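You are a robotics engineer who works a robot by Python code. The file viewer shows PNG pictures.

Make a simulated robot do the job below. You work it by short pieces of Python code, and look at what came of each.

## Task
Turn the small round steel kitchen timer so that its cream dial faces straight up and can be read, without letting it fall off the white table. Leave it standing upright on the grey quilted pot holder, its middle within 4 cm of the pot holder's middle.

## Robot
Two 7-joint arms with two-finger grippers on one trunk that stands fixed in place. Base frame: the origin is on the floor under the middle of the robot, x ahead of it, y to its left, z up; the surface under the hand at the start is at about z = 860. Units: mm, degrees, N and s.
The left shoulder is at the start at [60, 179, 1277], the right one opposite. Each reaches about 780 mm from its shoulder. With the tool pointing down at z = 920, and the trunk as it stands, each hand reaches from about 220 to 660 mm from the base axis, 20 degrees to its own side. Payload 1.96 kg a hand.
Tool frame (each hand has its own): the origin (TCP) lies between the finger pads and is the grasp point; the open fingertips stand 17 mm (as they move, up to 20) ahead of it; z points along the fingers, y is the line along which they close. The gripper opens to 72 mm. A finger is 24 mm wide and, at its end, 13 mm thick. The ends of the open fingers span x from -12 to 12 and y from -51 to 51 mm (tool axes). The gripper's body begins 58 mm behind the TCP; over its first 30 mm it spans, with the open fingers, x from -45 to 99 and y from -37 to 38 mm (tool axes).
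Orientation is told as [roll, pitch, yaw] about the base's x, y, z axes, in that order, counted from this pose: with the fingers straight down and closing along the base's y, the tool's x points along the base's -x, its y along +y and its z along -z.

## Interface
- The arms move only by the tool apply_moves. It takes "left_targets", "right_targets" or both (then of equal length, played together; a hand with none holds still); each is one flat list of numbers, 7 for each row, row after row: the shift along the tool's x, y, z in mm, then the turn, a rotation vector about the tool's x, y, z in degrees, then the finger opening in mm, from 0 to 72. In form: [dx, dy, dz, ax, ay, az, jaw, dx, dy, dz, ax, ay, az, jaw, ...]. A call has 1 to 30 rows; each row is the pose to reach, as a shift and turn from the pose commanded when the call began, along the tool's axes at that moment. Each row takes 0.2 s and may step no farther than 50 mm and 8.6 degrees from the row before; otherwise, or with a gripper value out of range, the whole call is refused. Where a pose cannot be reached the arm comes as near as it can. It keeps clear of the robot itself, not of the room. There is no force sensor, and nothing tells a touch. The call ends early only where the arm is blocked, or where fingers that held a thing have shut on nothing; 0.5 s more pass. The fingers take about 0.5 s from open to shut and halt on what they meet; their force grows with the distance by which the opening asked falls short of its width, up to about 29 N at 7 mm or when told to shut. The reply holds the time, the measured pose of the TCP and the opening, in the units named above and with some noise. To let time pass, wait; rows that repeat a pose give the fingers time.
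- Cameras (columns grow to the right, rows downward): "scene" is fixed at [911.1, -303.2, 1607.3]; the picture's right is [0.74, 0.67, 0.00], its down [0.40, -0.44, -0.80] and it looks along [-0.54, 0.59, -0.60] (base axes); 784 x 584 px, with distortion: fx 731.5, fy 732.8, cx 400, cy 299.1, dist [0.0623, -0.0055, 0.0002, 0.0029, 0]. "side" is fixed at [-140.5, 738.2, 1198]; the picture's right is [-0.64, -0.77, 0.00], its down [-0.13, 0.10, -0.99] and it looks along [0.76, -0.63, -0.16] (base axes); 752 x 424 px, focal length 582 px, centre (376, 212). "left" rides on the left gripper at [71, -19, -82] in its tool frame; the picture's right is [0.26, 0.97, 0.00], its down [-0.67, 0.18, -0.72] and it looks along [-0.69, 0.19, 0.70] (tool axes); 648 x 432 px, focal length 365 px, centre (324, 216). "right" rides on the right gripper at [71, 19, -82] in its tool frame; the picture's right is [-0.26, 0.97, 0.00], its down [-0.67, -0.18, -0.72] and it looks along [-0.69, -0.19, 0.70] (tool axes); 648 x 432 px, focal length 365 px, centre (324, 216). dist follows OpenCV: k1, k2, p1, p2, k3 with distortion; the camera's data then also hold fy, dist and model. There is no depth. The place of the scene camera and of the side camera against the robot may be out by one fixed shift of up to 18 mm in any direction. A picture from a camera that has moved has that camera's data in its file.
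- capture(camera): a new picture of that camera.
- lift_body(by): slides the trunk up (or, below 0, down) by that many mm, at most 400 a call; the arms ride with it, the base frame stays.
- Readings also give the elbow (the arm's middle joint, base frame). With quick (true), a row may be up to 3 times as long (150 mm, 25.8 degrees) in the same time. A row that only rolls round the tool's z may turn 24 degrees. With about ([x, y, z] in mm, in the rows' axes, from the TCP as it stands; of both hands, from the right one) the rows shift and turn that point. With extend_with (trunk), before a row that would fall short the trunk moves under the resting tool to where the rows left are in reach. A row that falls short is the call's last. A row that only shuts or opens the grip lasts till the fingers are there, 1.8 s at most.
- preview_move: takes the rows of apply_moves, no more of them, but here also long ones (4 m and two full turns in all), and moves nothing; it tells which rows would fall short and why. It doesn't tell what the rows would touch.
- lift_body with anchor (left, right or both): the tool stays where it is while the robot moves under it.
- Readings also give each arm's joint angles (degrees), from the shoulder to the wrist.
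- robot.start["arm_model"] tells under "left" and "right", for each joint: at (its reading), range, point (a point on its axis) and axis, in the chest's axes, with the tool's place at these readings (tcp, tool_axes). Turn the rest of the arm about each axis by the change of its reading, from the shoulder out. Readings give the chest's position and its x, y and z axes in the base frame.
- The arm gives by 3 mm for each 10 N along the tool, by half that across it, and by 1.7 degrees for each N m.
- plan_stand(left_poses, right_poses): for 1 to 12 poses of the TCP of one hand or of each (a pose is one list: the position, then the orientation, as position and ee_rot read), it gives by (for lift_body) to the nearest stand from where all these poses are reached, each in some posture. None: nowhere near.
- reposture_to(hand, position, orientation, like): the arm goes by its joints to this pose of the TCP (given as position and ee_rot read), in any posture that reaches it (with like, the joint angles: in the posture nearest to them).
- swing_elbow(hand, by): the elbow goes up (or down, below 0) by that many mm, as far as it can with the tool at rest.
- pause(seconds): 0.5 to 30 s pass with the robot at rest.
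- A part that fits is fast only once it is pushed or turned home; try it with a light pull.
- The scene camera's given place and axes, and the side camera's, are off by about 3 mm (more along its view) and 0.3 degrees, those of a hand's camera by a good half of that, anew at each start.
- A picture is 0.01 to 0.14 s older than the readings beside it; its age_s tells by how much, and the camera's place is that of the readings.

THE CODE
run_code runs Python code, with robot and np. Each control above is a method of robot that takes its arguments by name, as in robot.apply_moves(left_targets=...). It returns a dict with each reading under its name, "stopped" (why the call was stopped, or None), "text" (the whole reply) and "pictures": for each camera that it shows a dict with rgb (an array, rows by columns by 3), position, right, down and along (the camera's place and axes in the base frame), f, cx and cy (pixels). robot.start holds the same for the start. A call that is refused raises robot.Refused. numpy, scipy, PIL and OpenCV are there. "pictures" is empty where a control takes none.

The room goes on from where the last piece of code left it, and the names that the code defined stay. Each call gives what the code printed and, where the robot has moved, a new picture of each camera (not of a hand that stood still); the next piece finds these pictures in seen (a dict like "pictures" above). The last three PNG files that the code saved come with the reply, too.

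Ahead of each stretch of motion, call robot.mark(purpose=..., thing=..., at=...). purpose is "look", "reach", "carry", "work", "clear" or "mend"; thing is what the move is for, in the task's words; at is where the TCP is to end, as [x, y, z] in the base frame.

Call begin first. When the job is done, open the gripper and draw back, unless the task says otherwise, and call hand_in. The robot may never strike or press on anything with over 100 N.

Request:
begin()

```text
The code runs in /workdir/runs/start0.
time_s: 0.0
left_position: [366.2, 328.6, 1201.9]
left_ee_rot: [-0.1, 0.0, 0.0]
left_finger_gap: 71.9
left_joint angles: [24.7, 5.9, -1.6, 119.0, 0.2, 55.0, -26.5]
left_elbow: [115.2, 205.8, 1541.6]
right_position: [339.5, -37.7, 1196.4]
right_ee_rot: [0.0, 0.1, 0.1]
right_finger_gap: 72.0
right_joint angles: [-22.2, 1.1, 4.8, 125.8, -0.1, 53.1, 27.0]
right_elbow: [93.6, -161.3, 1547.0]
trunk travel left (down, up): [-822.0, 168.0]
chest position: [1.7, 0.1, 1276.5]
chest axes: [[1.0, 0.0, -0.0011], [0.0, 1.0, -0.0007], [0.0011, 0.0007, 1.0]]
at 0 s; pictures: scene, right, left, side
```

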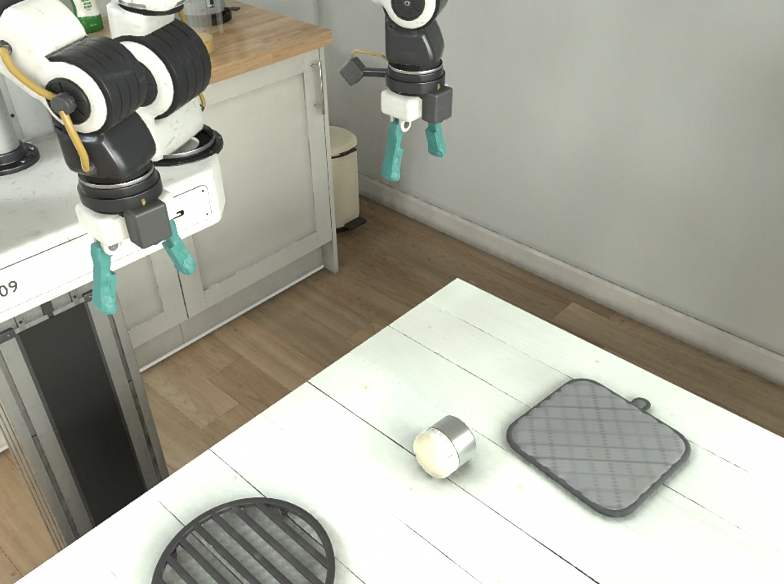

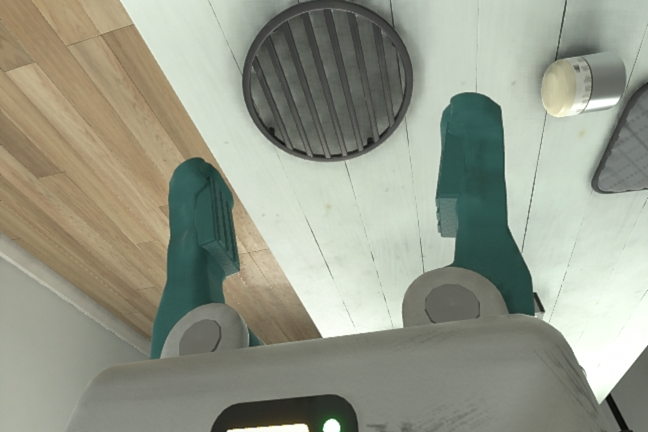

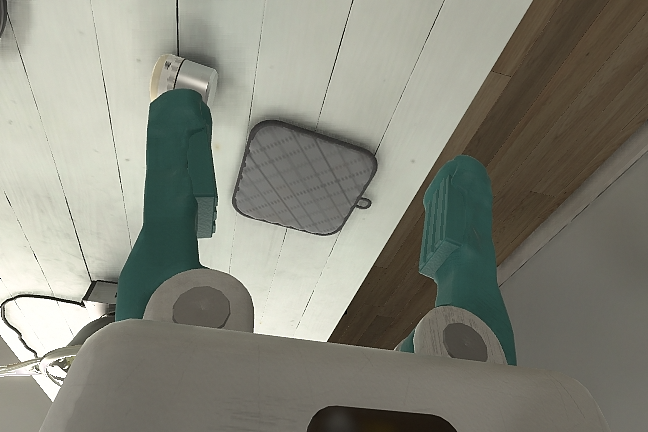

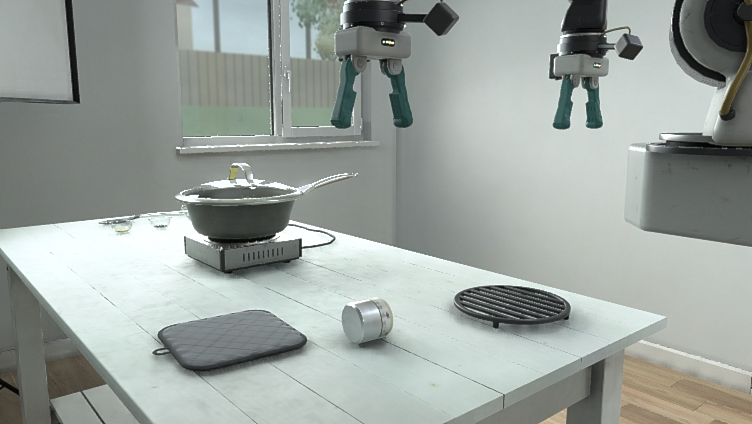

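```python
import cv2, json
from PIL import Image
S=robot.start
print(S.keys())
print(S['arm_model'])
P=S['pictures']
for k,p in P.items():
    print(k,{a:b for a,b in p.items() if a!='rgb'})
def crop(p,box,s,name):
    im=Image.fromarray(p['rgb']).crop(box)
    im=im.resize((im.width*s,im.height*s),Image.BICUBIC); im.save(name); return im
crop(P['scene'],(395,400,495,495),9,'a.png')
crop(P['right'],(530,35,640,130),9,'b.png')
crop(P['side'],(325,285,415,360),10,'c.png')
```

```text
dict_keys(['stopped', 'text', 'time_s', 'left_position', 'left_ee_rot', 'left_finger_gap', 'left_joint angles', 'left_elbow', 'right_position', 'right_ee_rot', 'right_finger_gap', 'right_joint angles', 'right_elbow', 'trunk travel left (down, up)', 'chest position', 'chest axes', 'pictures', 'arm_model'])
{'left': {'at': [24.73, 5.89, -1.62, 119.01, 0.19, 55.01, -26.45], 'range': [[-129.0, 129.0], [-18.0, 155.0], [-147.0, 147.0], [2.0, 147.0], [-164.0, 164.0], [-115.0, 55.0], [-172.0, 172.0]], 'point': [[58.7, 177.7, -99.4], [58.6, 177.7, 0.6], [66.1, 181.1, 81.1], [114.3, 204.4, 265.6], [205.7, 249.7, 236.8], [362.1, 327.5, 115.2], [362.3, 327.7, 45.2]], 'axis': [[-0.0011, -0.0007, 1.0], [-0.4183, 0.9083, 0.0002], [-0.0922, -0.0423, -0.9948], [-0.4437, 0.8962, 0.003], [-0.7349, -0.3658, 0.5711], [-0.4454, 0.8953, 0.0002], [-0.0025, -0.0015, 1.0]], 'slides': [False, False, False, False, False, False, False], 'tcp': [362.6, 327.8, -72.8], 'tool_axes': [[-1.0, 0.0001, -0.0025], [0.0001, 1.0, 0.0015], [0.0025, 0.0015, -1.0]]}, 'right': {'at': [-22.16, 1.13, 4.78, 125.82, -0.13, 53.06, 27.01], 'range': [[-129.0, 129.0], [-18.0, 155.0], [-147.0, 147.0], [2.0, 147.0], [-164.0, 164.0], [-115.0, 55.0], [-172.0, 172.0]], 'point': [[58.7, -179.4, -99.7], [58.6, -179.4, 0.3], [60.0, -178.9, 81.3], [94.1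, -161.9, 269.6], [184.0, -116.2, 237.1], [335.7, -38.8, 109.4], [335.8, -38.8, 39.4]], 'axis': [[0.0011, 0.0007, -1.0], [-0.3771, 0.9262, 0.0002], [0.0172, 0.0068, 0.9998], [-0.4531, 0.8915, 0.0018], [0.7127, 0.3634, -0.6001], [-0.4543, 0.8909, 0.0], [0.0011, 0.0005, -1.0]], 'slides': [False, False, False, False, False, False, False], 'tcp': [335.9, -38.7, -78.6], 'tool_axes': [[-1.0, -0.0002, -0.0011], [-0.0002, 1.0, 0.0005], [0.0011, 0.0005, -1.0]]}}
scene {'position': array([ 911.1, -303.2, 1607.3]), 'right': array([0.7395, 0.6731, 0.    ]), 'down': array([ 0.4041, -0.444 , -0.7997]), 'along': array([-0.5383,  0.5914, -0.6004]), 'f': 731.5, 'cx': 400.0, 'cy': 299.1, 'fy': 732.8, 'dist': array([ 0.0623, -0.0055,  0.0002,  0.0029,  0.    ]), 'model': 'radial', 'age_s': 0.07}
right {'position': array([ 267.5,  -18.1, 1277.6]), 'right': array([ 0.2624,  0.9649, -0.0013]), 'down': array([ 0.6753, -0.1826,  0.7146]), 'along': array([ 0.6893, -0.1884, -0.6996]), 'f': 365.4, 'cx': 324.0, 'cy': 216.0, 'age_s': 0.028}
left {'position': array([ 294.6,  310.3, 1282.7]), 'right': array([-0.2594,  0.9658, -0.0012]), 'down': array([0.6736, 0.1818, 0.7164]), 'along': array([ 0.6921,  0.185 , -0.6977]), 'f': 365.4, 'cx': 324.0, 'cy': 216.0, 'age_s': 0.041}
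side {'position': array([-140.5,  738.2, 1198. ]), 'right': array([-0.6388, -0.7694,  0.    ]), 'down': array([-0.1255,  0.1042, -0.9866]), 'along': array([ 0.7591, -0.6303, -0.1631]), 'f': 582.5, 'cx': 376.0, 'cy': 212.0, 'age_s': 0.097}
at 0 s; pictures: a.png, b.png, c.png
```

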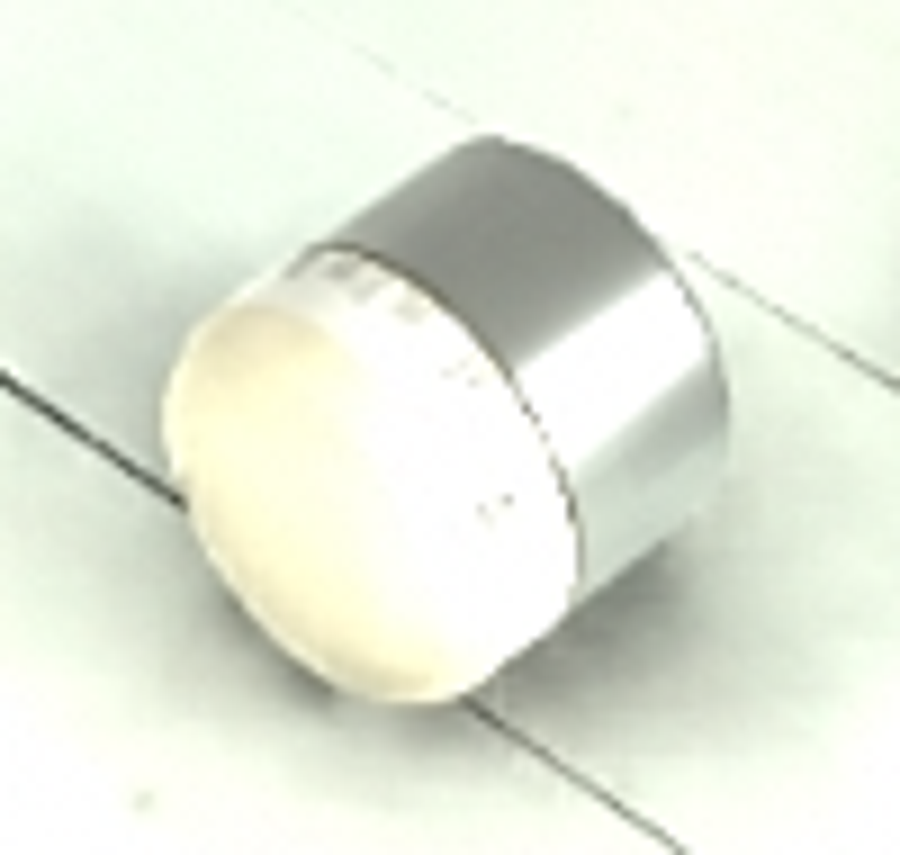

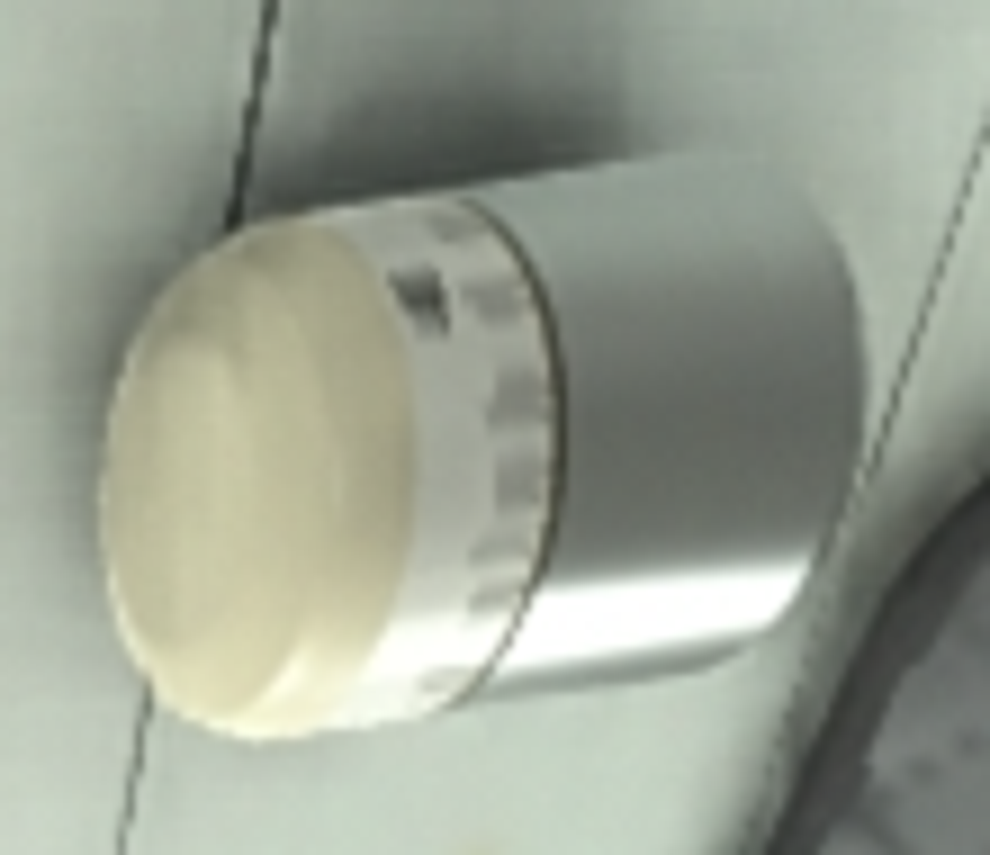

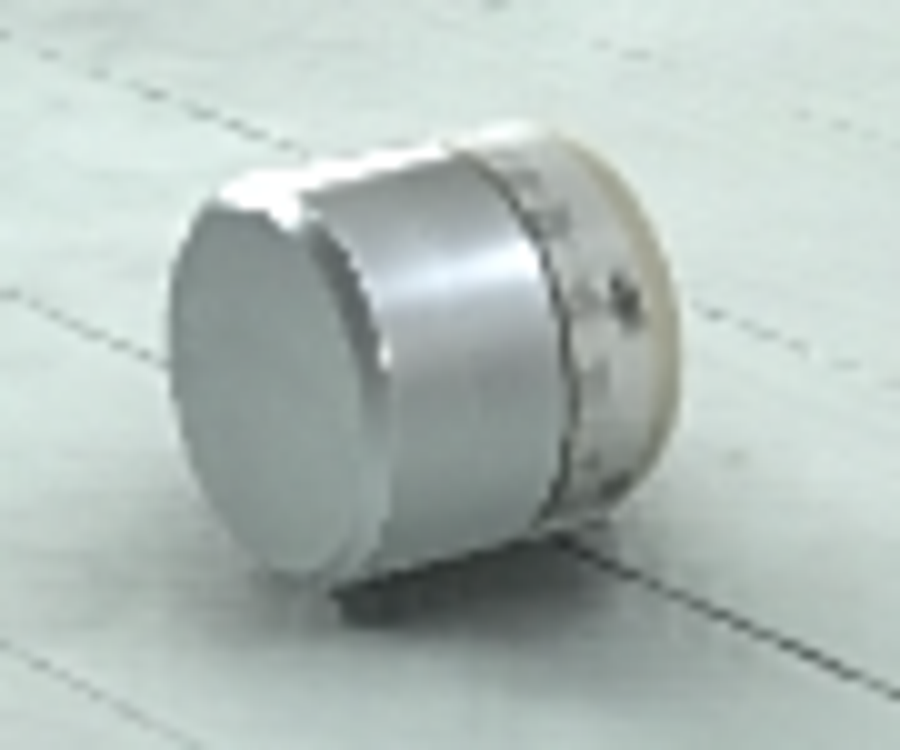

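```python
crop(P['left'],(140,45,230,115),10,'a.png')
crop(P['left'],(220,105,390,245),6,'b.png')
crop(P['scene'],(495,365,705,525),5,'c.png')
def ray(p,u,v):
    if 'dist' in p:
        K=np.array([[p['f'],0,p['cx']],[0,p['fy'],p['cy']],[0,0,1]])
        x,y=cv2.undistortPoints(np.array([[[u,v]]],float),K,np.array(p['dist']))[0,0]
    else: x,y=(u-p['cx'])/p['f'],(v-p['cy'])/p['f']
    d=p['along']+x*p['right']+y*p['down']; return np.array(p['position']),d/np.linalg.norm(d)
def onz(p,u,v,z):
    o,d=ray(p,u,v); return o+d*(z-o[2])/d[2]
def proj(p,X):
    X=np.atleast_2d(X)-p['position']
    x=X@p['right']/(X@p['along']); y=X@p['down']/(X@p['along'])
    if 'dist' in p:
        k1,k2,p1,p2,k3=p['dist']; r2=x*x+y*y; g=1+k1*r2+k2*r2**2+k3*r2**3
        x,y=x*g+2*p1*x*y+p2*(r2+2*x*x), y*g+p1*(r2+2*y*y)+2*p2*x*y
    return np.c_[p['cx']+p['f']*x,p['cy']+p.get('fy',p['f'])*y]
def tri(obs):
    A=np.zeros((3,3));b=np.zeros(3);R=[]
    for p,u,v in obs:
        o,d=ray(p,u,v);M=np.eye(3)-np.outer(d,d);A+=M;b+=M@o;R.append((o,M))
    X=np.linalg.solve(A,b);return X.round(1),[round(np.linalg.norm(M@(X-o)),1) for o,M in R]
print('timer',tri([(P['scene'],445,446),(P['right'],583,84.5),(P['side'],367.5,320.5),(P['left'],184,82)]))
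print('timer',tri([(P['right'],583,84.5),(P['left'],184,82)]))
print('loop',tri([(P['scene'],641,404),(P['side'],160,351.5),(P['left'],364,203)]))
for k,uv in [('scene',(598,445)),('left',(304,176)),('side',(231,337))]:
    print(k,onz(P[k],*uv,868))
print(onz(P['scene'],458,278,860),onz(P['side'],666,317,860))
```

```text
timer (array([520.5, 207.9, 890.6]), [np.float64(2.5), np.float64(2.1), np.float64(1.3), np.float64(3.2)])
timer (array([519. , 207.3, 892.1]), [np.float64(2.5), np.float64(2.5)])
loop (array([661.9, 473. , 866.7]), [np.float64(0.2), np.float64(0.7), np.float64(0.8)])
scene [657.32934259 363.8874486  868.        ]
left [632.61925742 370.27519815 868.        ]
side [644.12471503 371.57561246 868.        ]
[275.15119119 547.75622038 860.        ] [ 274.33761857 -247.78377633  860.        ]
at 0 s; pictures: a.png, b.png, c.png
```

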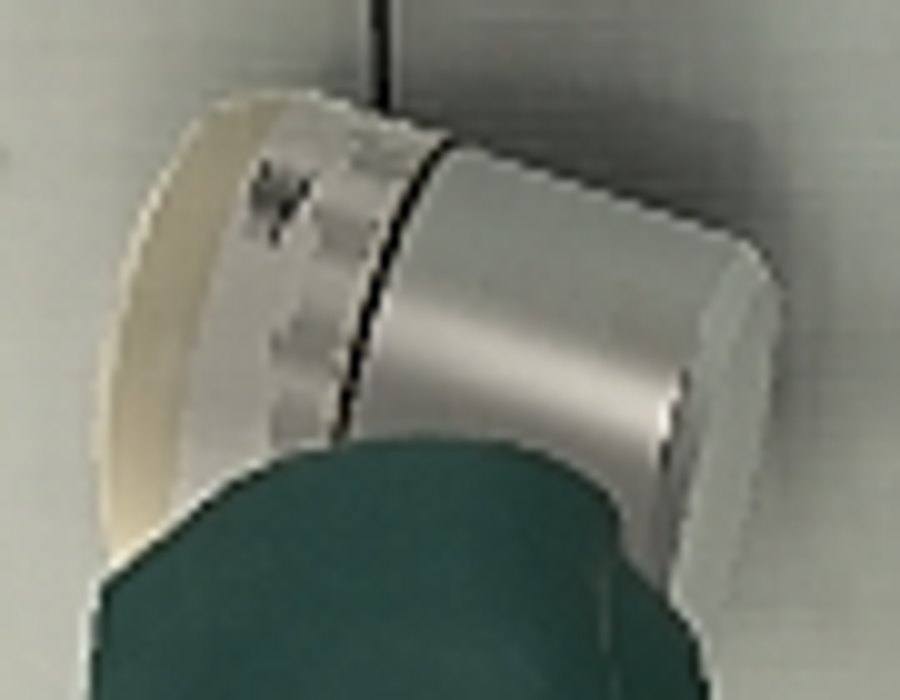

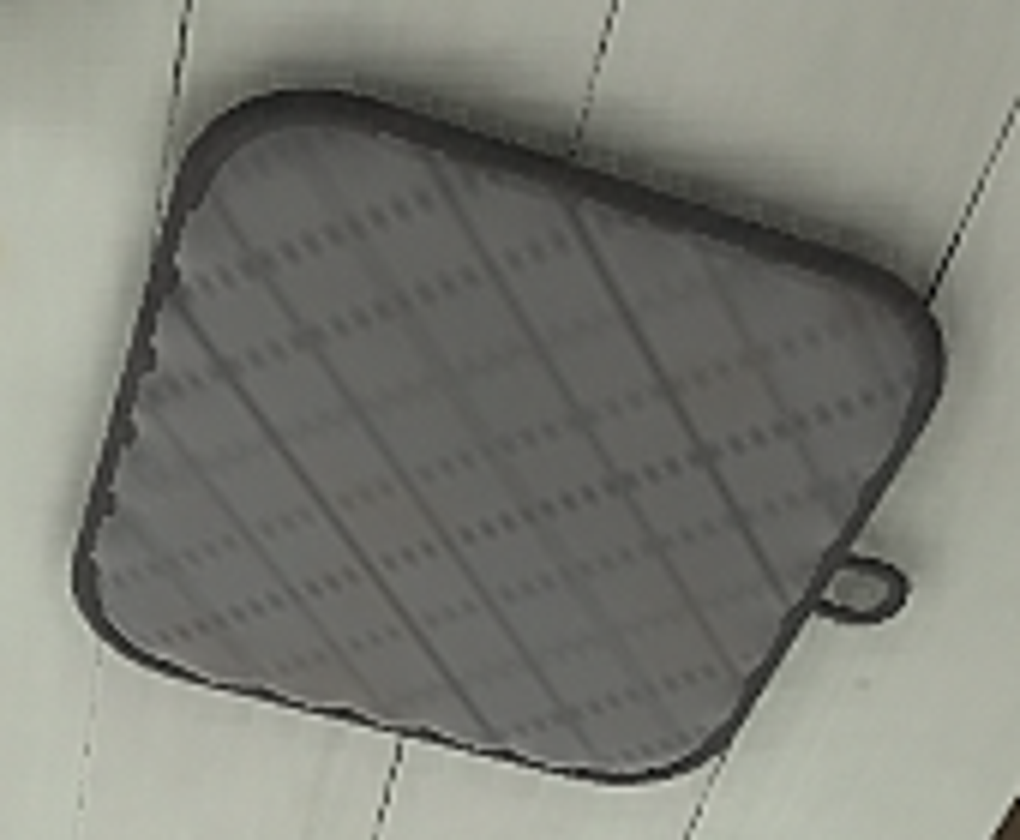

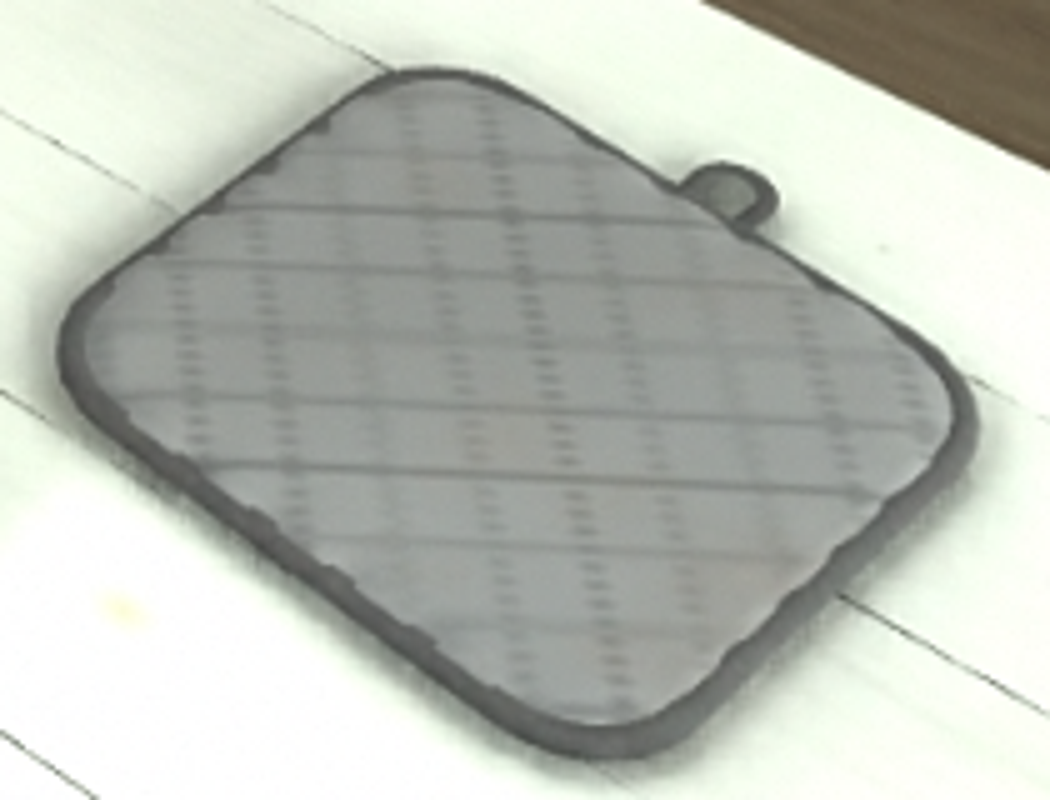

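```python
from scipy.optimize import least_squares
from scipy.spatial.transform import Rotation as Rot
def cp(pts,s,b): return (np.array(pts,float)+0.5)/s-0.5+np.array(b)
seam={'scene':cp([(290,270),(330,246),(400,270),(470,330),(520,400),(560,480),(580,560)],9,(395,400)),
'right':cp([(465,202),(520,260),(555,350),(562,440),(550,550),(510,640),(460,705)],9,(530,35)),
'side':cp([(455,150),(510,195),(550,270),(575,380),(567,480),(540,525)],10,(325,285)),
'left':cp([(450,145),(410,205),(380,280),(355,370),(340,430)],10,(140,45))}
base={'scene':cp([(490,138),(560,160),(630,215),(690,295),(725,400)],9,(395,400)),
'right':cp([(800,190),(845,270),(865,380),(850,500),(810,580)],9,(530,35)),
'side':cp([(320,215),(365,275),(392,360),(392,470),(375,550)],10,(325,285)),
'left':cp([(720,240),(690,330),(665,410),(655,500)],10,(140,45))}
def circ(c,a,r,n=720):
    e1=np.cross(a,[0,0,1.]) if abs(a[2])<.9 else np.cross(a,[1.,0,0]);e1/=np.linalg.norm(e1);e2=np.cross(a,e1);t=np.linspace(0,2*np.pi,n)
    return c+r*(np.outer(np.cos(t),e1)+np.outer(np.sin(t),e2))
def dist_poly(q,pts):
    a=q[:-1];b=q[1:];ab=b-a;out=[]
    for p in pts:
        t=np.clip(((p-a)*ab).sum(1)/((ab*ab).sum(1)+1e-12),0,1);out.append(np.linalg.norm(a+ab*t[:,None]-p,axis=1).min())
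    return np.array(out)
def res(x):
    c=x[:3];a=np.array([np.sin(x[3]),-np.cos(x[3]),0]);r=x[4];L=x[5]
    sh={'scene':x[6:9]+x[9:12],'side':x[6:9]+x[12:15],'left':x[15:18],'right':x[18:21]}
    o=[]
    for k in seam:
        o+=list(dist_poly(proj(P[k],circ(c,a,r)-sh[k]),seam[k])/0.4)
        o+=list(dist_poly(proj(P[k],circ(c-a*L,a,r)-sh[k]),base[k])/0.8)
    o+=list(x[6:9]/9)+list(x[9:15]/5)+list(x[15:21]/2.2)
    return o
f=least_squares(res,np.r_[520,200,890,0,29,35,np.zeros(15)])
print(f.x.round(2),np.degrees(f.x[3]),f.cost)
# top-down maps
def topmap(p,z,x0,x1,y0,y1,s=3):
    xs=np.arange(x1,x0,-1/s);ys=np.arange(y1,y0,-1/s);Y,X=np.meshgrid(ys,xs)
    uv=proj(p,np.c_[X.ravel(),Y.ravel(),np.full(X.size,z)]).astype(np.float32).reshape(*X.shape,2)
    im=cv2.remap(p['rgb'],uv[...,0],uv[...,1],cv2.INTER_CUBIC).copy()
    for x in range(int(np.ceil(x0/50)*50),x1,50):
        cv2.line(im,(0,int((x1-x)*s)),(im.shape[1],int((x1-x)*s)),(255,0,0),1);cv2.putText(im,str(x),(2,int((x1-x)*s)-3),0,.45,(255,0,0))
    for y in range(int(np.ceil(y0/50)*50),y1,50):
        cv2.line(im,(int((y1-y)*s),0),(int((y1-y)*s),im.shape[0]),(0,0,255),1);cv2.putText(im,str(y),(int((y1-y)*s)+2,12),0,.45,(0,0,255))
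    return im
Image.fromarray(np.hstack([topmap(P[k],868,470,780,230,520,2) for k in ('scene','left','side')])).save('a.png')
```

```text
[ 5.2482e+02  2.0180e+02  8.8867e+02 -9.0000e-02  3.0830e+01  3.1370e+01
  2.6900e+00  7.1000e-01 -2.2000e+00 -1.5000e-01 -1.1900e+00 -7.1000e-01
  9.8000e-01  1.4100e+00  3.0000e-02 -8.6000e-01 -3.5000e-01  8.3000e-01
  7.0000e-01  3.1000e-01 -6.9000e-01] -5.320681771999927 8.262287665114448
at 0 s; pictures: a.png
```

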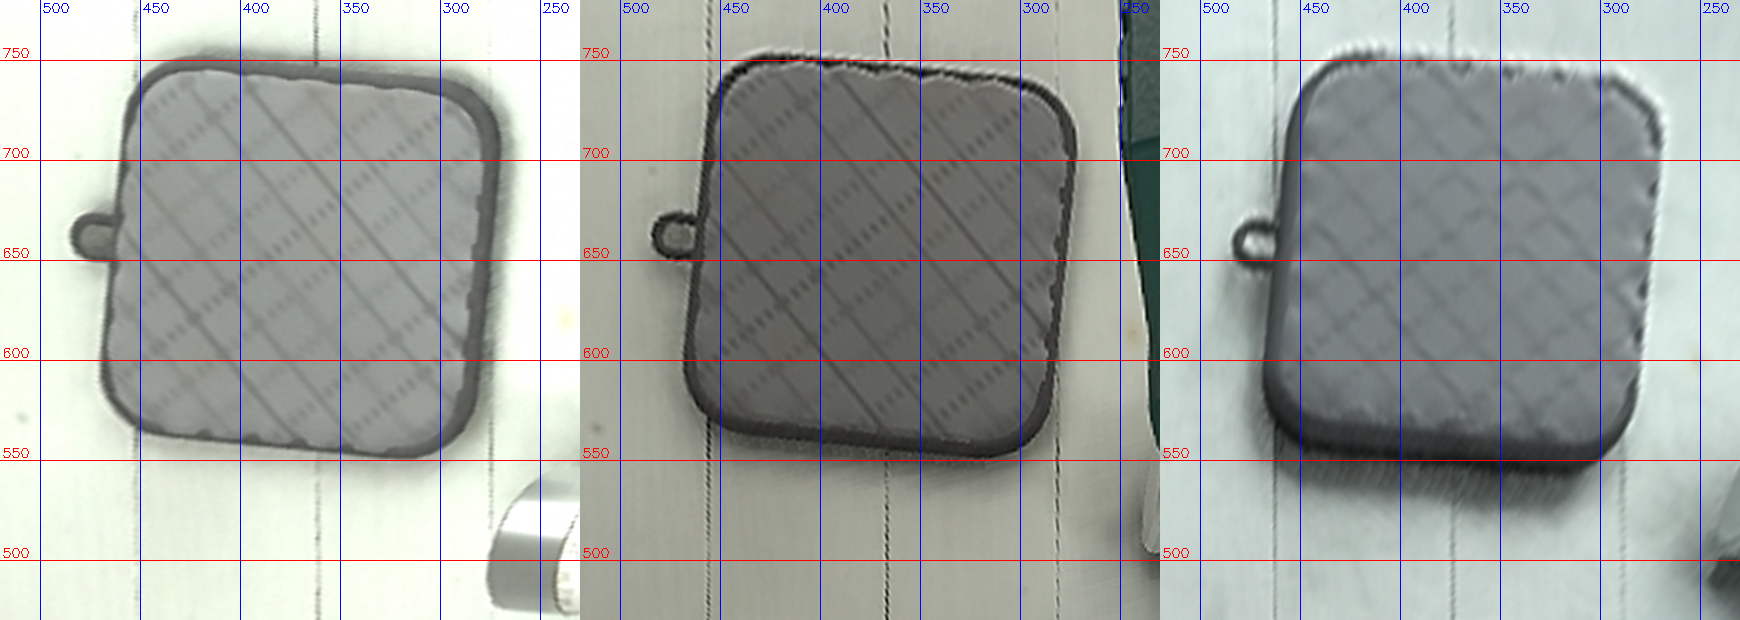

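```python
from scipy.spatial.transform import Slerp
R0=np.diag([-1.,1,-1])
def R_of(e): return Rot.from_euler('xyz',e,degrees=True).as_matrix()@R0
def e_of(R): return Rot.from_matrix(R@R0).as_euler('xyz',degrees=True)
Z=np.array([0,0,1.])
def graspR(a,e):   # hand on dial side, camera below
    e=np.radians(e); z=-a*np.cos(e)-Z*np.sin(e); x=a*np.sin(e)-Z*np.cos(e); return np.c_[x,np.cross(z,x),z]
def placeR(phi,e): # camera on top
    e=np.radians(e);h=np.array([np.cos(np.radians(phi)),np.sin(np.radians(phi)),0]); z=h*np.cos(e)-Z*np.sin(e); x=h*np.sin(e)+Z*np.cos(e); return np.c_[x,np.cross(z,x),z]
def rows(cur,poses):
    p0,Rc=cur;o=[]
    for p,R,j in poses: o+=list(Rc.T@(p-p0))+list(Rot.from_matrix(Rc.T@R).as_rotvec(degrees=True))+[j]
    return [float(v) for v in o]
cur=(np.array(S['left_position']),R_of(S['left_ee_rot']))
a=np.array([np.sin(f.x[3]),-np.cos(f.x[3]),0]);cs=f.x[:3].copy()
G=cs-8*a
for eg in (55,):
  Rg=graspR(a,eg); print(G,e_of(Rg),Rg.T@a)
  for phi in (-40,-25,-10,5):
    Rp=placeR(phi,90-eg); Pp=np.array([650,369,899.])
    print('---',phi,e_of(Rp).round(1),(Rp.T@Z).round(3),np.degrees(Rot.from_matrix(Rg.T@Rp).magnitude()))
    print(robot.plan_stand(left_poses=[[*map(float,G),*map(float,e_of(Rg))],[*map(float,Pp),*map(float,e_of(Rp))]])['text'])
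    r=robot.preview_move(left_targets=rows(cur,[(G-80*Rg[:,2],Rg,72),(G,Rg,72),(G+60*Z,Rg,50),(Pp+50*Z,Rp,50),(Pp,Rp,50),(Pp-80*Rp[:,2],Rp,72)]))
    print(r['text'])
crop(P['side'],(310,0,480,140),6,'a.png')
crop(P['scene'],(330,0,480,190),5,'b.png')
```

```text
[525.5620478  209.76300567 888.66556178] [-6.36110936e-15 -3.50000000e+01  8.46793182e+01] [ 8.19152044e-01  9.36546466e-19 -5.73576436e-01]
--- -40 [ -0.  55. 140.] [ 0.819  0.    -0.574] 102.44536976488018
by: -300.0
left hand would fall short: row 4, 5, 6 (row 4: joint 6 at its end (1 is at the shoulder); short by 9.0 mm and 4.0 degrees; another posture of the arm reaches the last pose; with extend_with the robot looks for a place from which the rows are in reach)
--- -25 [  0.  55. 155.] [ 0.819 -0.    -0.574] 109.36727215194078
by: -200.0
every row is in reach
--- -10 [  0.  55. 170.] [ 0.819  0.    -0.574] 117.33618223245725
by: -200.0
every row is in reach
--- 5 [   0.   55. -175.] [ 0.819  0.    -0.574] 126.12711545448995
by: -200.0
left hand would fall short: row 4, 5, 6 (row 4: joint 5 at its end (1 is at the shoulder); short by 34.0 mm and 41.0 degrees; another posture of the arm reaches the last pose; with extend_with the robot looks for a place from which the rows are in reach)
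at 0 s; pictures: scene, side, a.png, b.png
```

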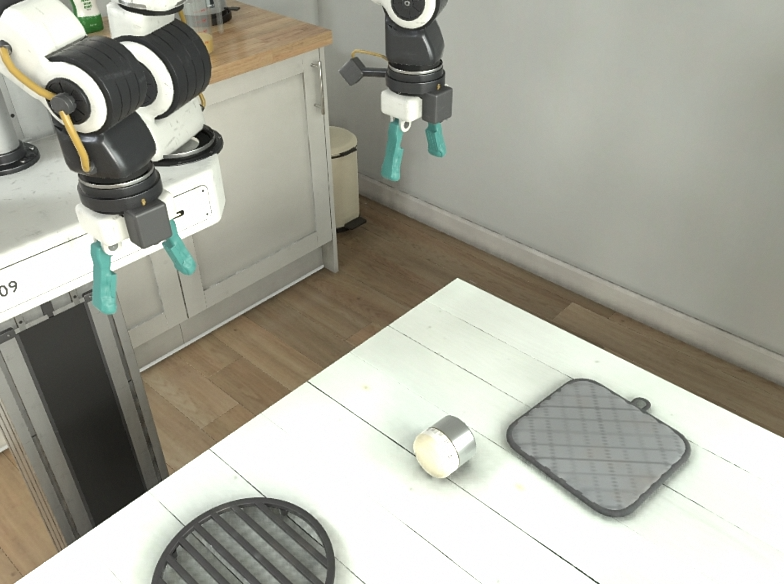

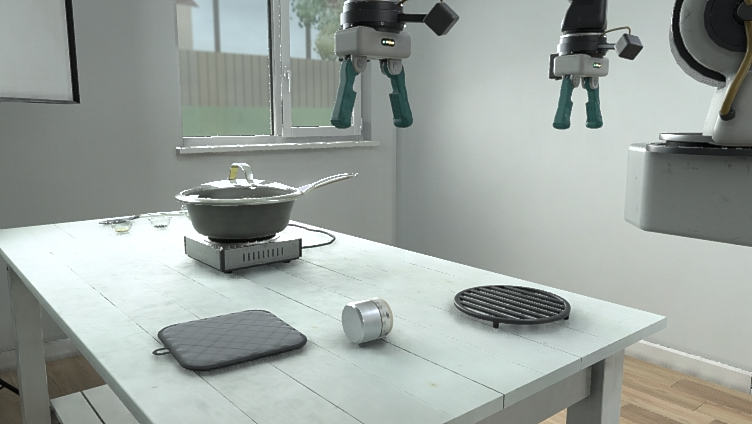

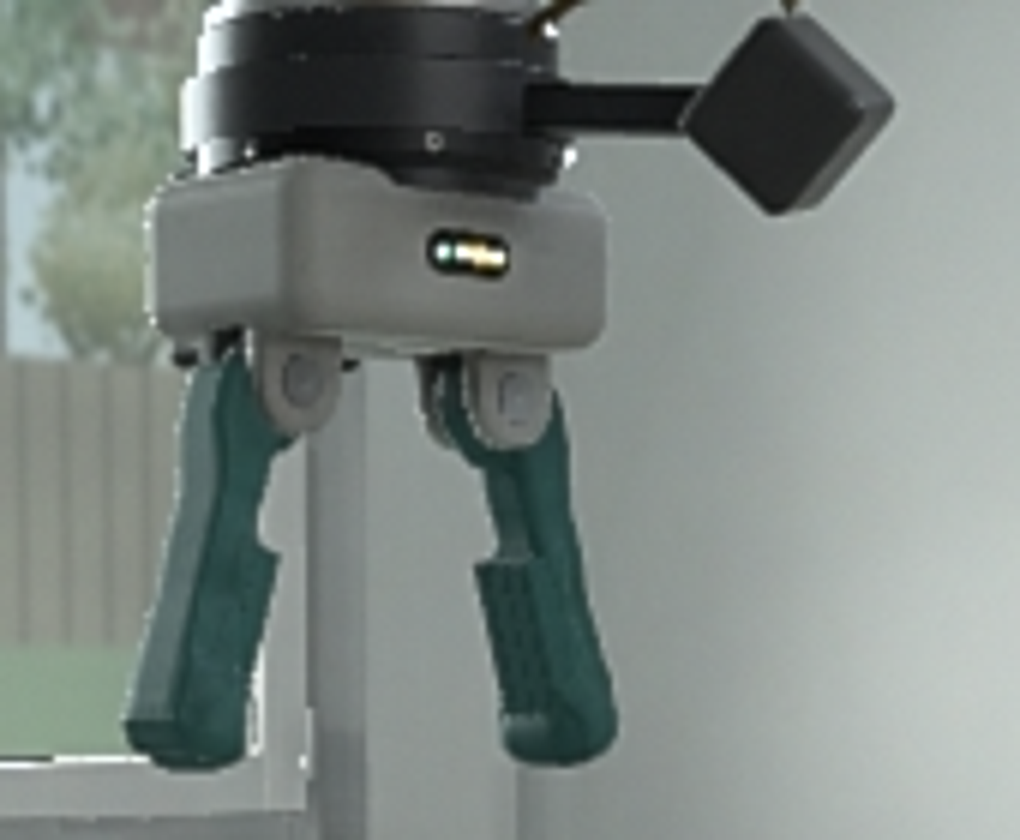

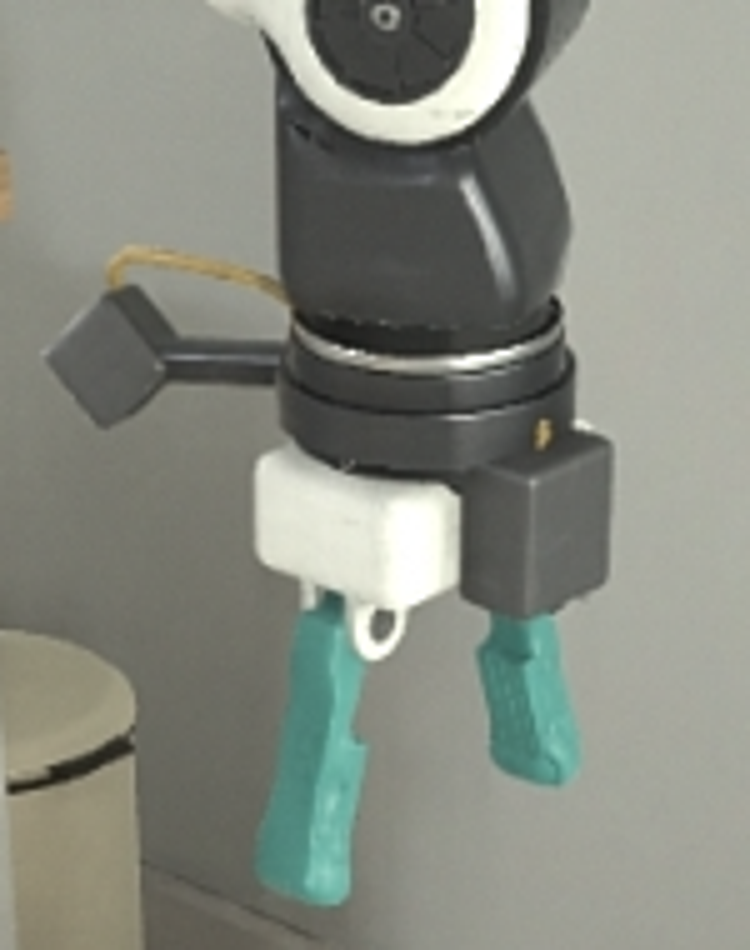

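```python
crop(P['left'],(110,70,270,330),4,'a.png')
crop(P['left'],(390,140,530,370),4,'b.png')
im=np.hstack([np.array(Image.fromarray(P['right']['rgb']).crop(b).resize((600,1120),Image.BICUBIC)) for b in [(130,80,280,360),(395,80,545,360)]])
Image.fromarray(np.clip((im/255.)**0.7*255,0,255).astype(np.uint8)).save('c.png')
im=np.hstack([np.array(Image.fromarray(P['left']['rgb']).crop(b).resize((600,1120),Image.BICUBIC)) for b in [(110,80,260,360),(390,80,540,360)]])
Image.fromarray(np.clip((im/255.)**0.6*255,0,255).astype(np.uint8)).save('a.png')
crop(P['scene'],(65,190,215,325),7,'b.png')
```

```text
at 0 s; pictures: c.png, a.png, b.png
```

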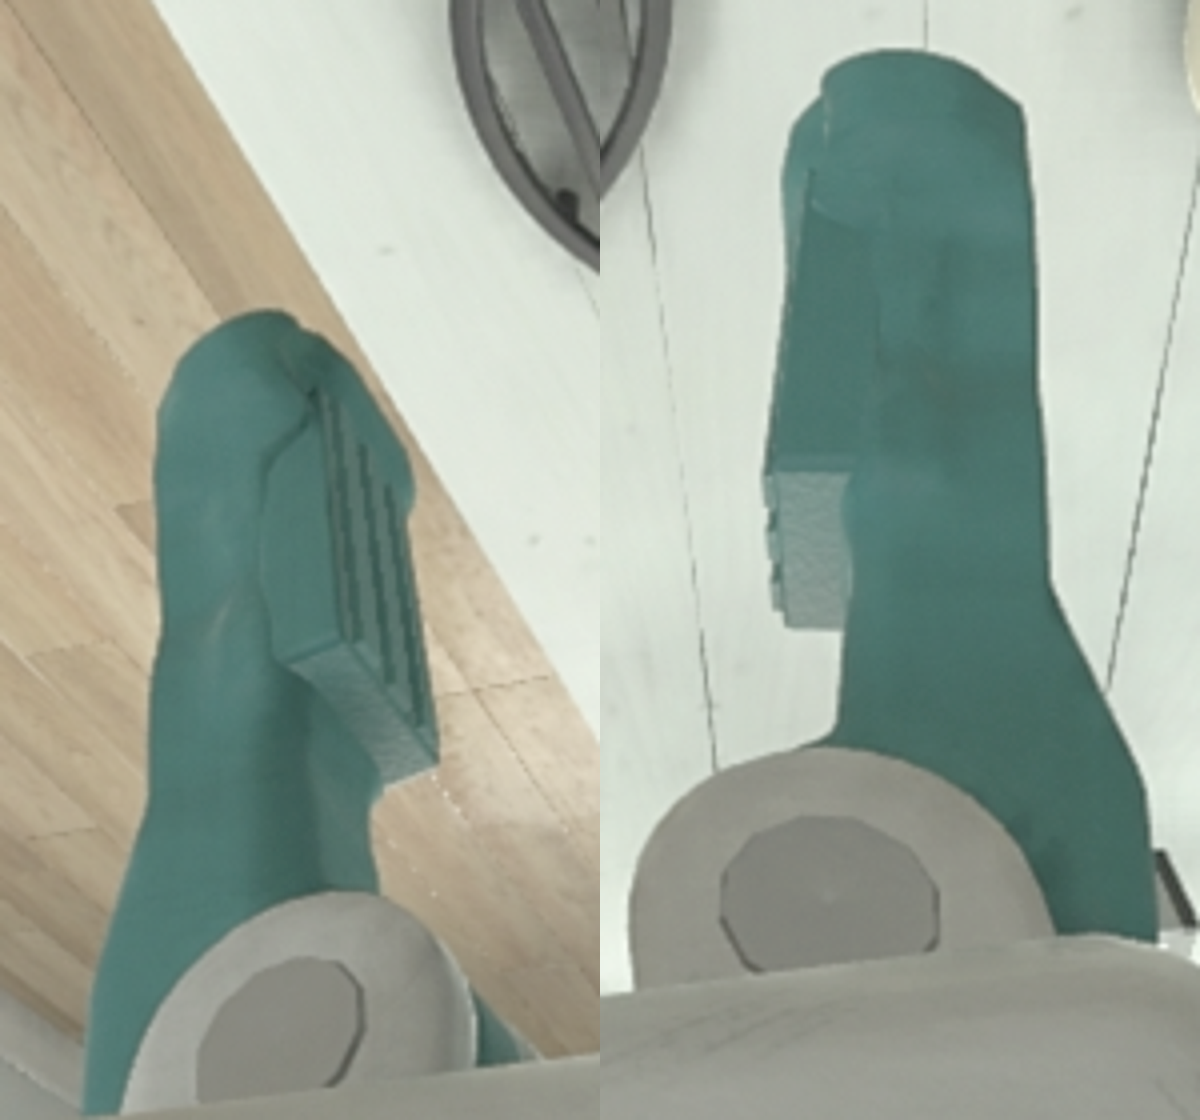

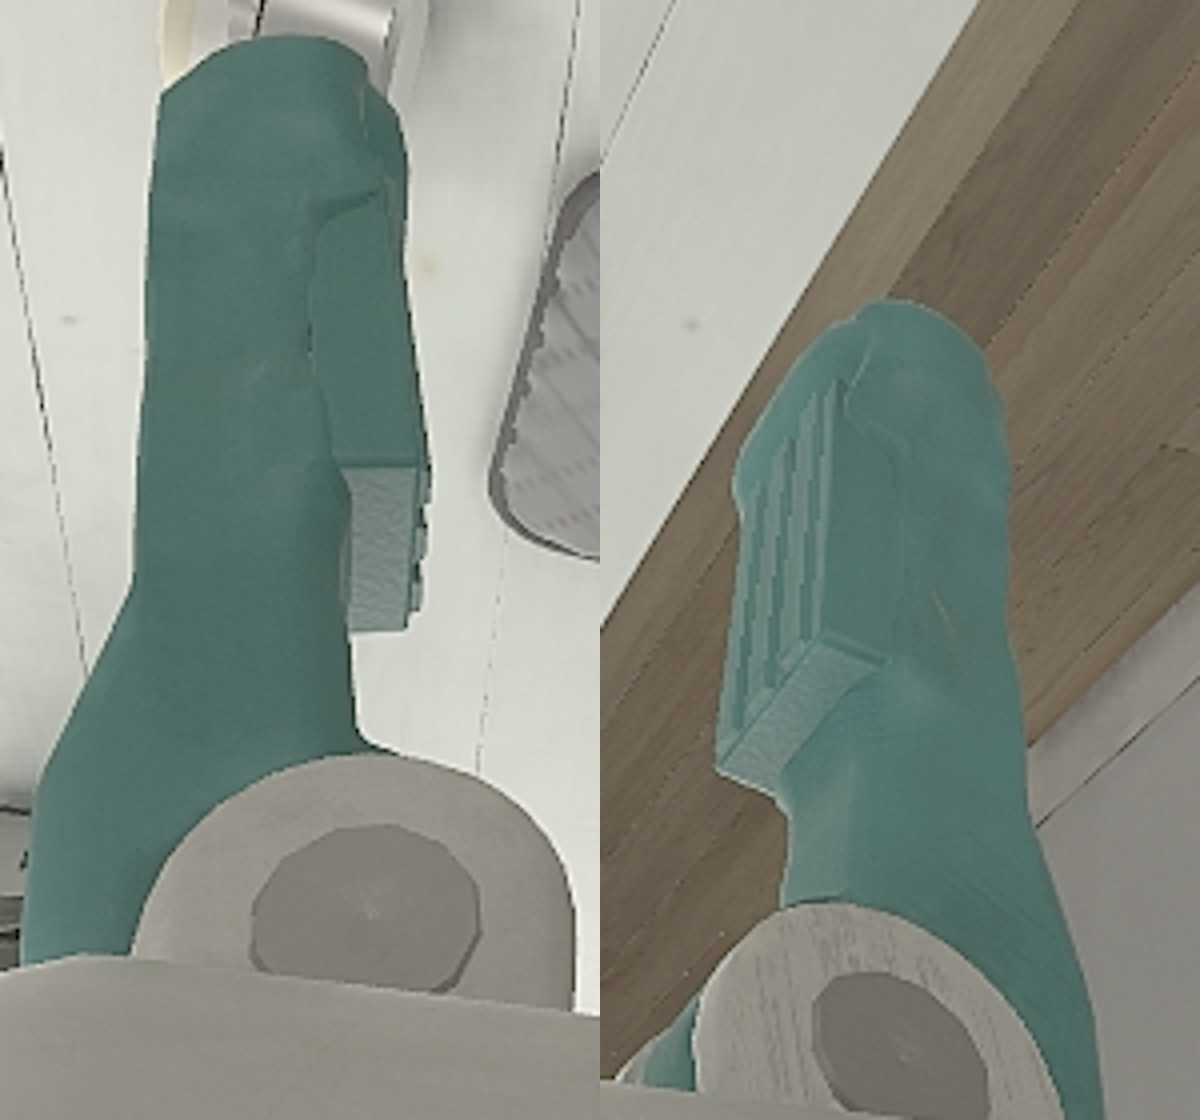

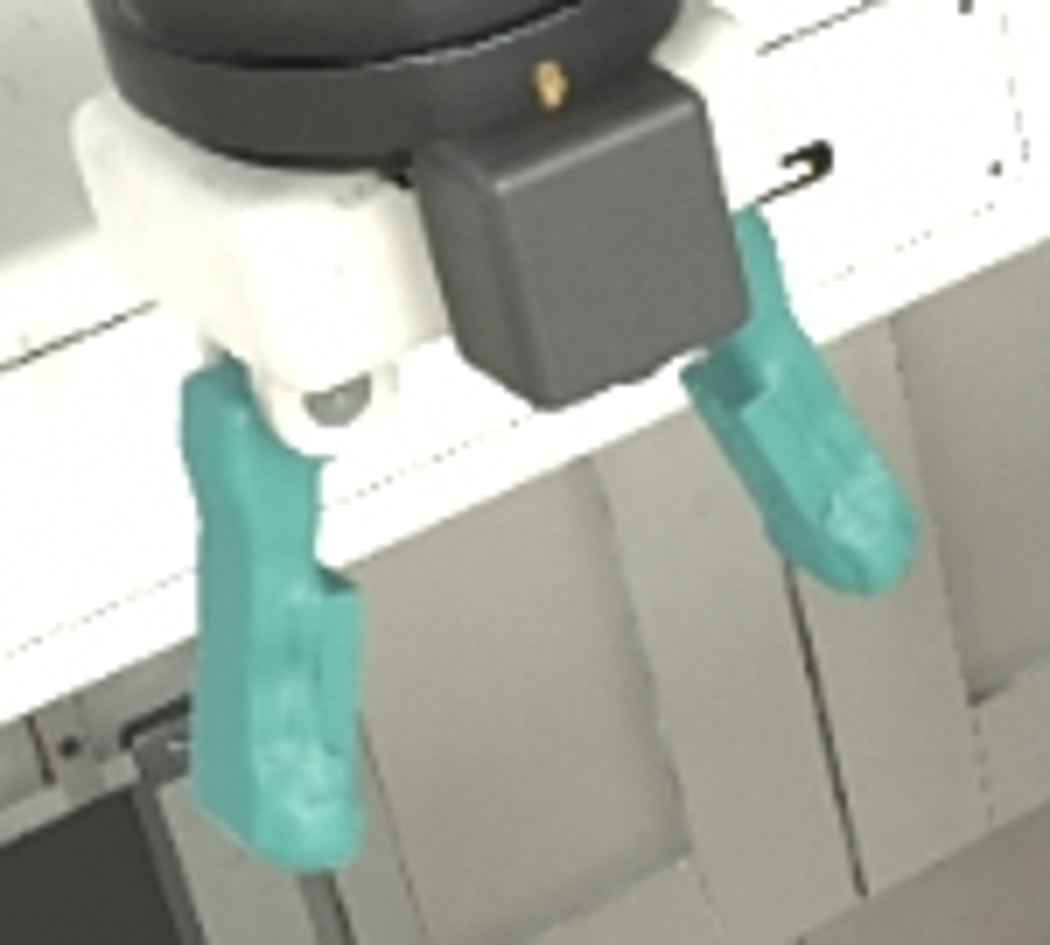

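```python
def toolcam(p,pos,R):
    q=dict(p);q['position']=R.T@(p['position']-pos)
    for k in('right','down','along'):q[k]=R.T@p[k]
    return q
tc=toolcam(P['left'],*cur);tm=dict(tc)
for k in('position','right','down','along'):tm[k]=tc[k]*np.array([1,-1,1])
for n,l,r in [('rear near',(420,462),(820,635)),('rear far',(408,628),(717,768)),('rib front near',(388,182),(838,382)),('pivot',(372,912),(905,1056)),('tip',(368,80),(856,318)),('rib rear',(431,470),(808,645))]:
    print(n,tri([(tc,*cp(l,4,(110,80))),(tm,*cp((r[0]-600,r[1]),4,(390,80)))]))
```

```text
rear near (array([ 14.2, -27.3, -22.8]), [np.float64(0.0), np.float64(0.0)])
rear far (array([ -0. , -27.3, -22.7]), [np.float64(0.1), np.float64(0.1)])
rib front near (array([ 15.3, -34.2,   1.3]), [np.float64(0.5), np.float64(0.5)])
pivot (array([ 15.9, -23.7, -50.5]), [np.float64(0.2), np.float64(0.2)])
tip (array([ 16.4, -37.5,   9.6]), [np.float64(0.1), np.float64(0.1)])
rib rear (array([ 13.8, -26.7, -23.2]), [np.float64(0.2), np.float64(0.2)])
at 0 s; pictures: none, as the robot has not moved
```

```python
def plan(eg,phi,cs,a,pot,hc=32.,seam_h=35.,r=30.5):
    Rg=graspR(a,eg);Rp=placeR(phi,90-eg)
    cpt=cs+(hc-seam_h)*a+7.5*Z      # mid of the two contacts
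    G=cpt-Rg@np.array([8,0,-2.])
    bt=Rg.T@(cs-seam_h*a-G)
    return G,Rg,pot-Rp@bt,Rp,bt
pot=np.array([650,369,871.])
for eg in (65,62):
  for phi in (-30,-20,-10,0,10):
    G,Rg,Pp,Rp,bt=plan(eg,phi,cs,a,pot)
    r=robot.preview_move(left_targets=rows(cur,[(G-80*Rg[:,2],Rg,72),(G,Rg,72),(G+60*Z,Rg,50),(Pp+50*Z,Rp,50),(Pp,Rp,50),(Pp-80*Rp[:,2]+30*Z,Rp,72)]))
    print(eg,phi,G.round(),Pp.round(),r['text'])
print([k for k in r])
M=S['arm_model']['left']
def fk(q,dz=0):
    T=np.eye(4);pts=[]
    for i in range(7):
        p=np.array(M['point'][i]);pts.append(T[:3,:3]@p+T[:3,3])
        Rr=Rot.from_rotvec(np.array(M['axis'][i])*np.radians(q[i]-M['at'][i])).as_matrix();A=np.eye(4);A[:3,:3]=Rr;A[:3,3]=p-Rr@p;T=T@A
    c=np.array(S['chest position'])+dz*Z
    return T[:3,:3]@M['tcp']+T[:3,3]+c,T[:3,:3]@np.array(M['tool_axes']).T,np.array(pts)+c
lo,hi=np.array(M['range']).T
def ik(p,R,q0,dz=0):
    def r(q):
        pp,RR,_=fk(q,dz);return np.r_[pp-p,3*Rot.from_matrix(RR@R.T).as_rotvec(degrees=True),0.03*(q-q0)]
    s=least_squares(r,np.clip(q0,lo+.01,hi-.01),bounds=(lo,hi));return s.x,np.linalg.norm(s.fun[:6])
for dz in (0,-200):
  for phi in (-20,-5):
    G,Rg,Pp,Rp,bt=plan(63,phi,cs,a,pot);q=np.array(M['at'])
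    way=[(cur[0]+dz*Z,cur[1]),(G,Rg),(Pp,Rp)]
    for (p0,Ra),(p1,Rb) in zip(way,way[1:]):
        sl=Slerp([0,1],Rot.from_matrix([Ra,Rb]))
        for t in np.linspace(0,1,15): q,e=ik(p0+(p1-p0)*t,sl(t).as_matrix(),q,dz)
        print(dz,phi,q.round(),round(e,1),'elbow',fk(q,dz)[2][3].round(),'wrist',fk(q,dz)[2][5].round())
```

```text
65 -30 [526. 213. 898.] [642. 374. 895.] left hand would fall short: row 5 (row 5: the arm is stretched; short by 21.0 mm and 0.0 degrees; another posture of the arm reaches the last pose; with extend_with the robot looks for a place from which the rows are in reach)
65 -20 [526. 213. 898.] [641. 372. 895.] every row is in reach
65 -10 [526. 213. 898.] [641. 371. 895.] every row is in reach
65 0 [526. 213. 898.] [641. 369. 895.] every row is in reach
65 10 [526. 213. 898.] [641. 367. 895.] left hand would fall short: row 4, 5, 6 (row 4: joint 5 at its end (1 is at the shoulder); short by 17.0 mm and 21.0 degrees; another posture of the arm reaches the last pose; with extend_with the robot looks for a place from which the rows are in reach)
62 -30 [526. 213. 898.] [642. 374. 895.] left hand would fall short: row 5 (row 5: the arm is stretched; short by 16.0 mm and 0.0 degrees; another posture of the arm reaches the last pose; with extend_with the robot looks for a place from which the rows are in reach)
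62 -20 [526. 213. 898.] [641. 372. 895.] every row is in reach
62 -10 [526. 213. 898.] [641. 371. 895.] every row is in reach
62 0 [526. 213. 898.] [641. 369. 895.] every row is in reach
62 10 [526. 213. 898.] [641. 367. 895.] left hand would fall short: row 4, 5, 6 (row 4: joint 5 at its end (1 is at the shoulder); short by 22.0 mm and 27.0 degrees; another posture of the arm reaches the last pose; with extend_with the robot looks for a place from which the rows are in reach)
['stopped', 'text', 'left hand would fall short', 'pictures']
0 -20 [-28.  80. -31.  75.   8.  34.  98.] 0.0 elbow [ 308.   67. 1293.] wrist [ 518.  128. 1065.]
0 -20 [ 48. 109.  48.  37.  40.  30.  56.] 0.0 elbow [ 246.  344. 1169.] wrist [484. 429. 980.]
0 -5 [-28.  80. -31.  75.   8.  34.  98.] 0.0 elbow [ 308.   67. 1293.] wrist [ 518.  128. 1065.]
0 -5 [ 61. 119.  75.  55.   7.   2.  64.] 0.0 elbow [ 201.  363. 1137.] wrist [474. 384. 980.]
-200 -20 [-19.  44. -18.  91. -20.  49. 104.] 0.0 elbow [ 262.  117. 1249.] wrist [ 518.  128. 1065.]
-200 -20 [59. 71. 46. 76. 50. 20. 63.] 0.0 elbow [ 215.  392. 1141.] wrist [484. 429. 980.]
-200 -5 [-19.  44. -18.  91. -20.  49. 104.] 0.0 elbow [ 262.  117. 1249.] wrist [ 518.  128. 1065.]
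-200 -5 [68. 80. 63. 87. 23. -7. 84.] 0.0 elbow [ 189.  415. 1110.] wrist [474. 384. 980.]
at 0 s; pictures: scene, side
```

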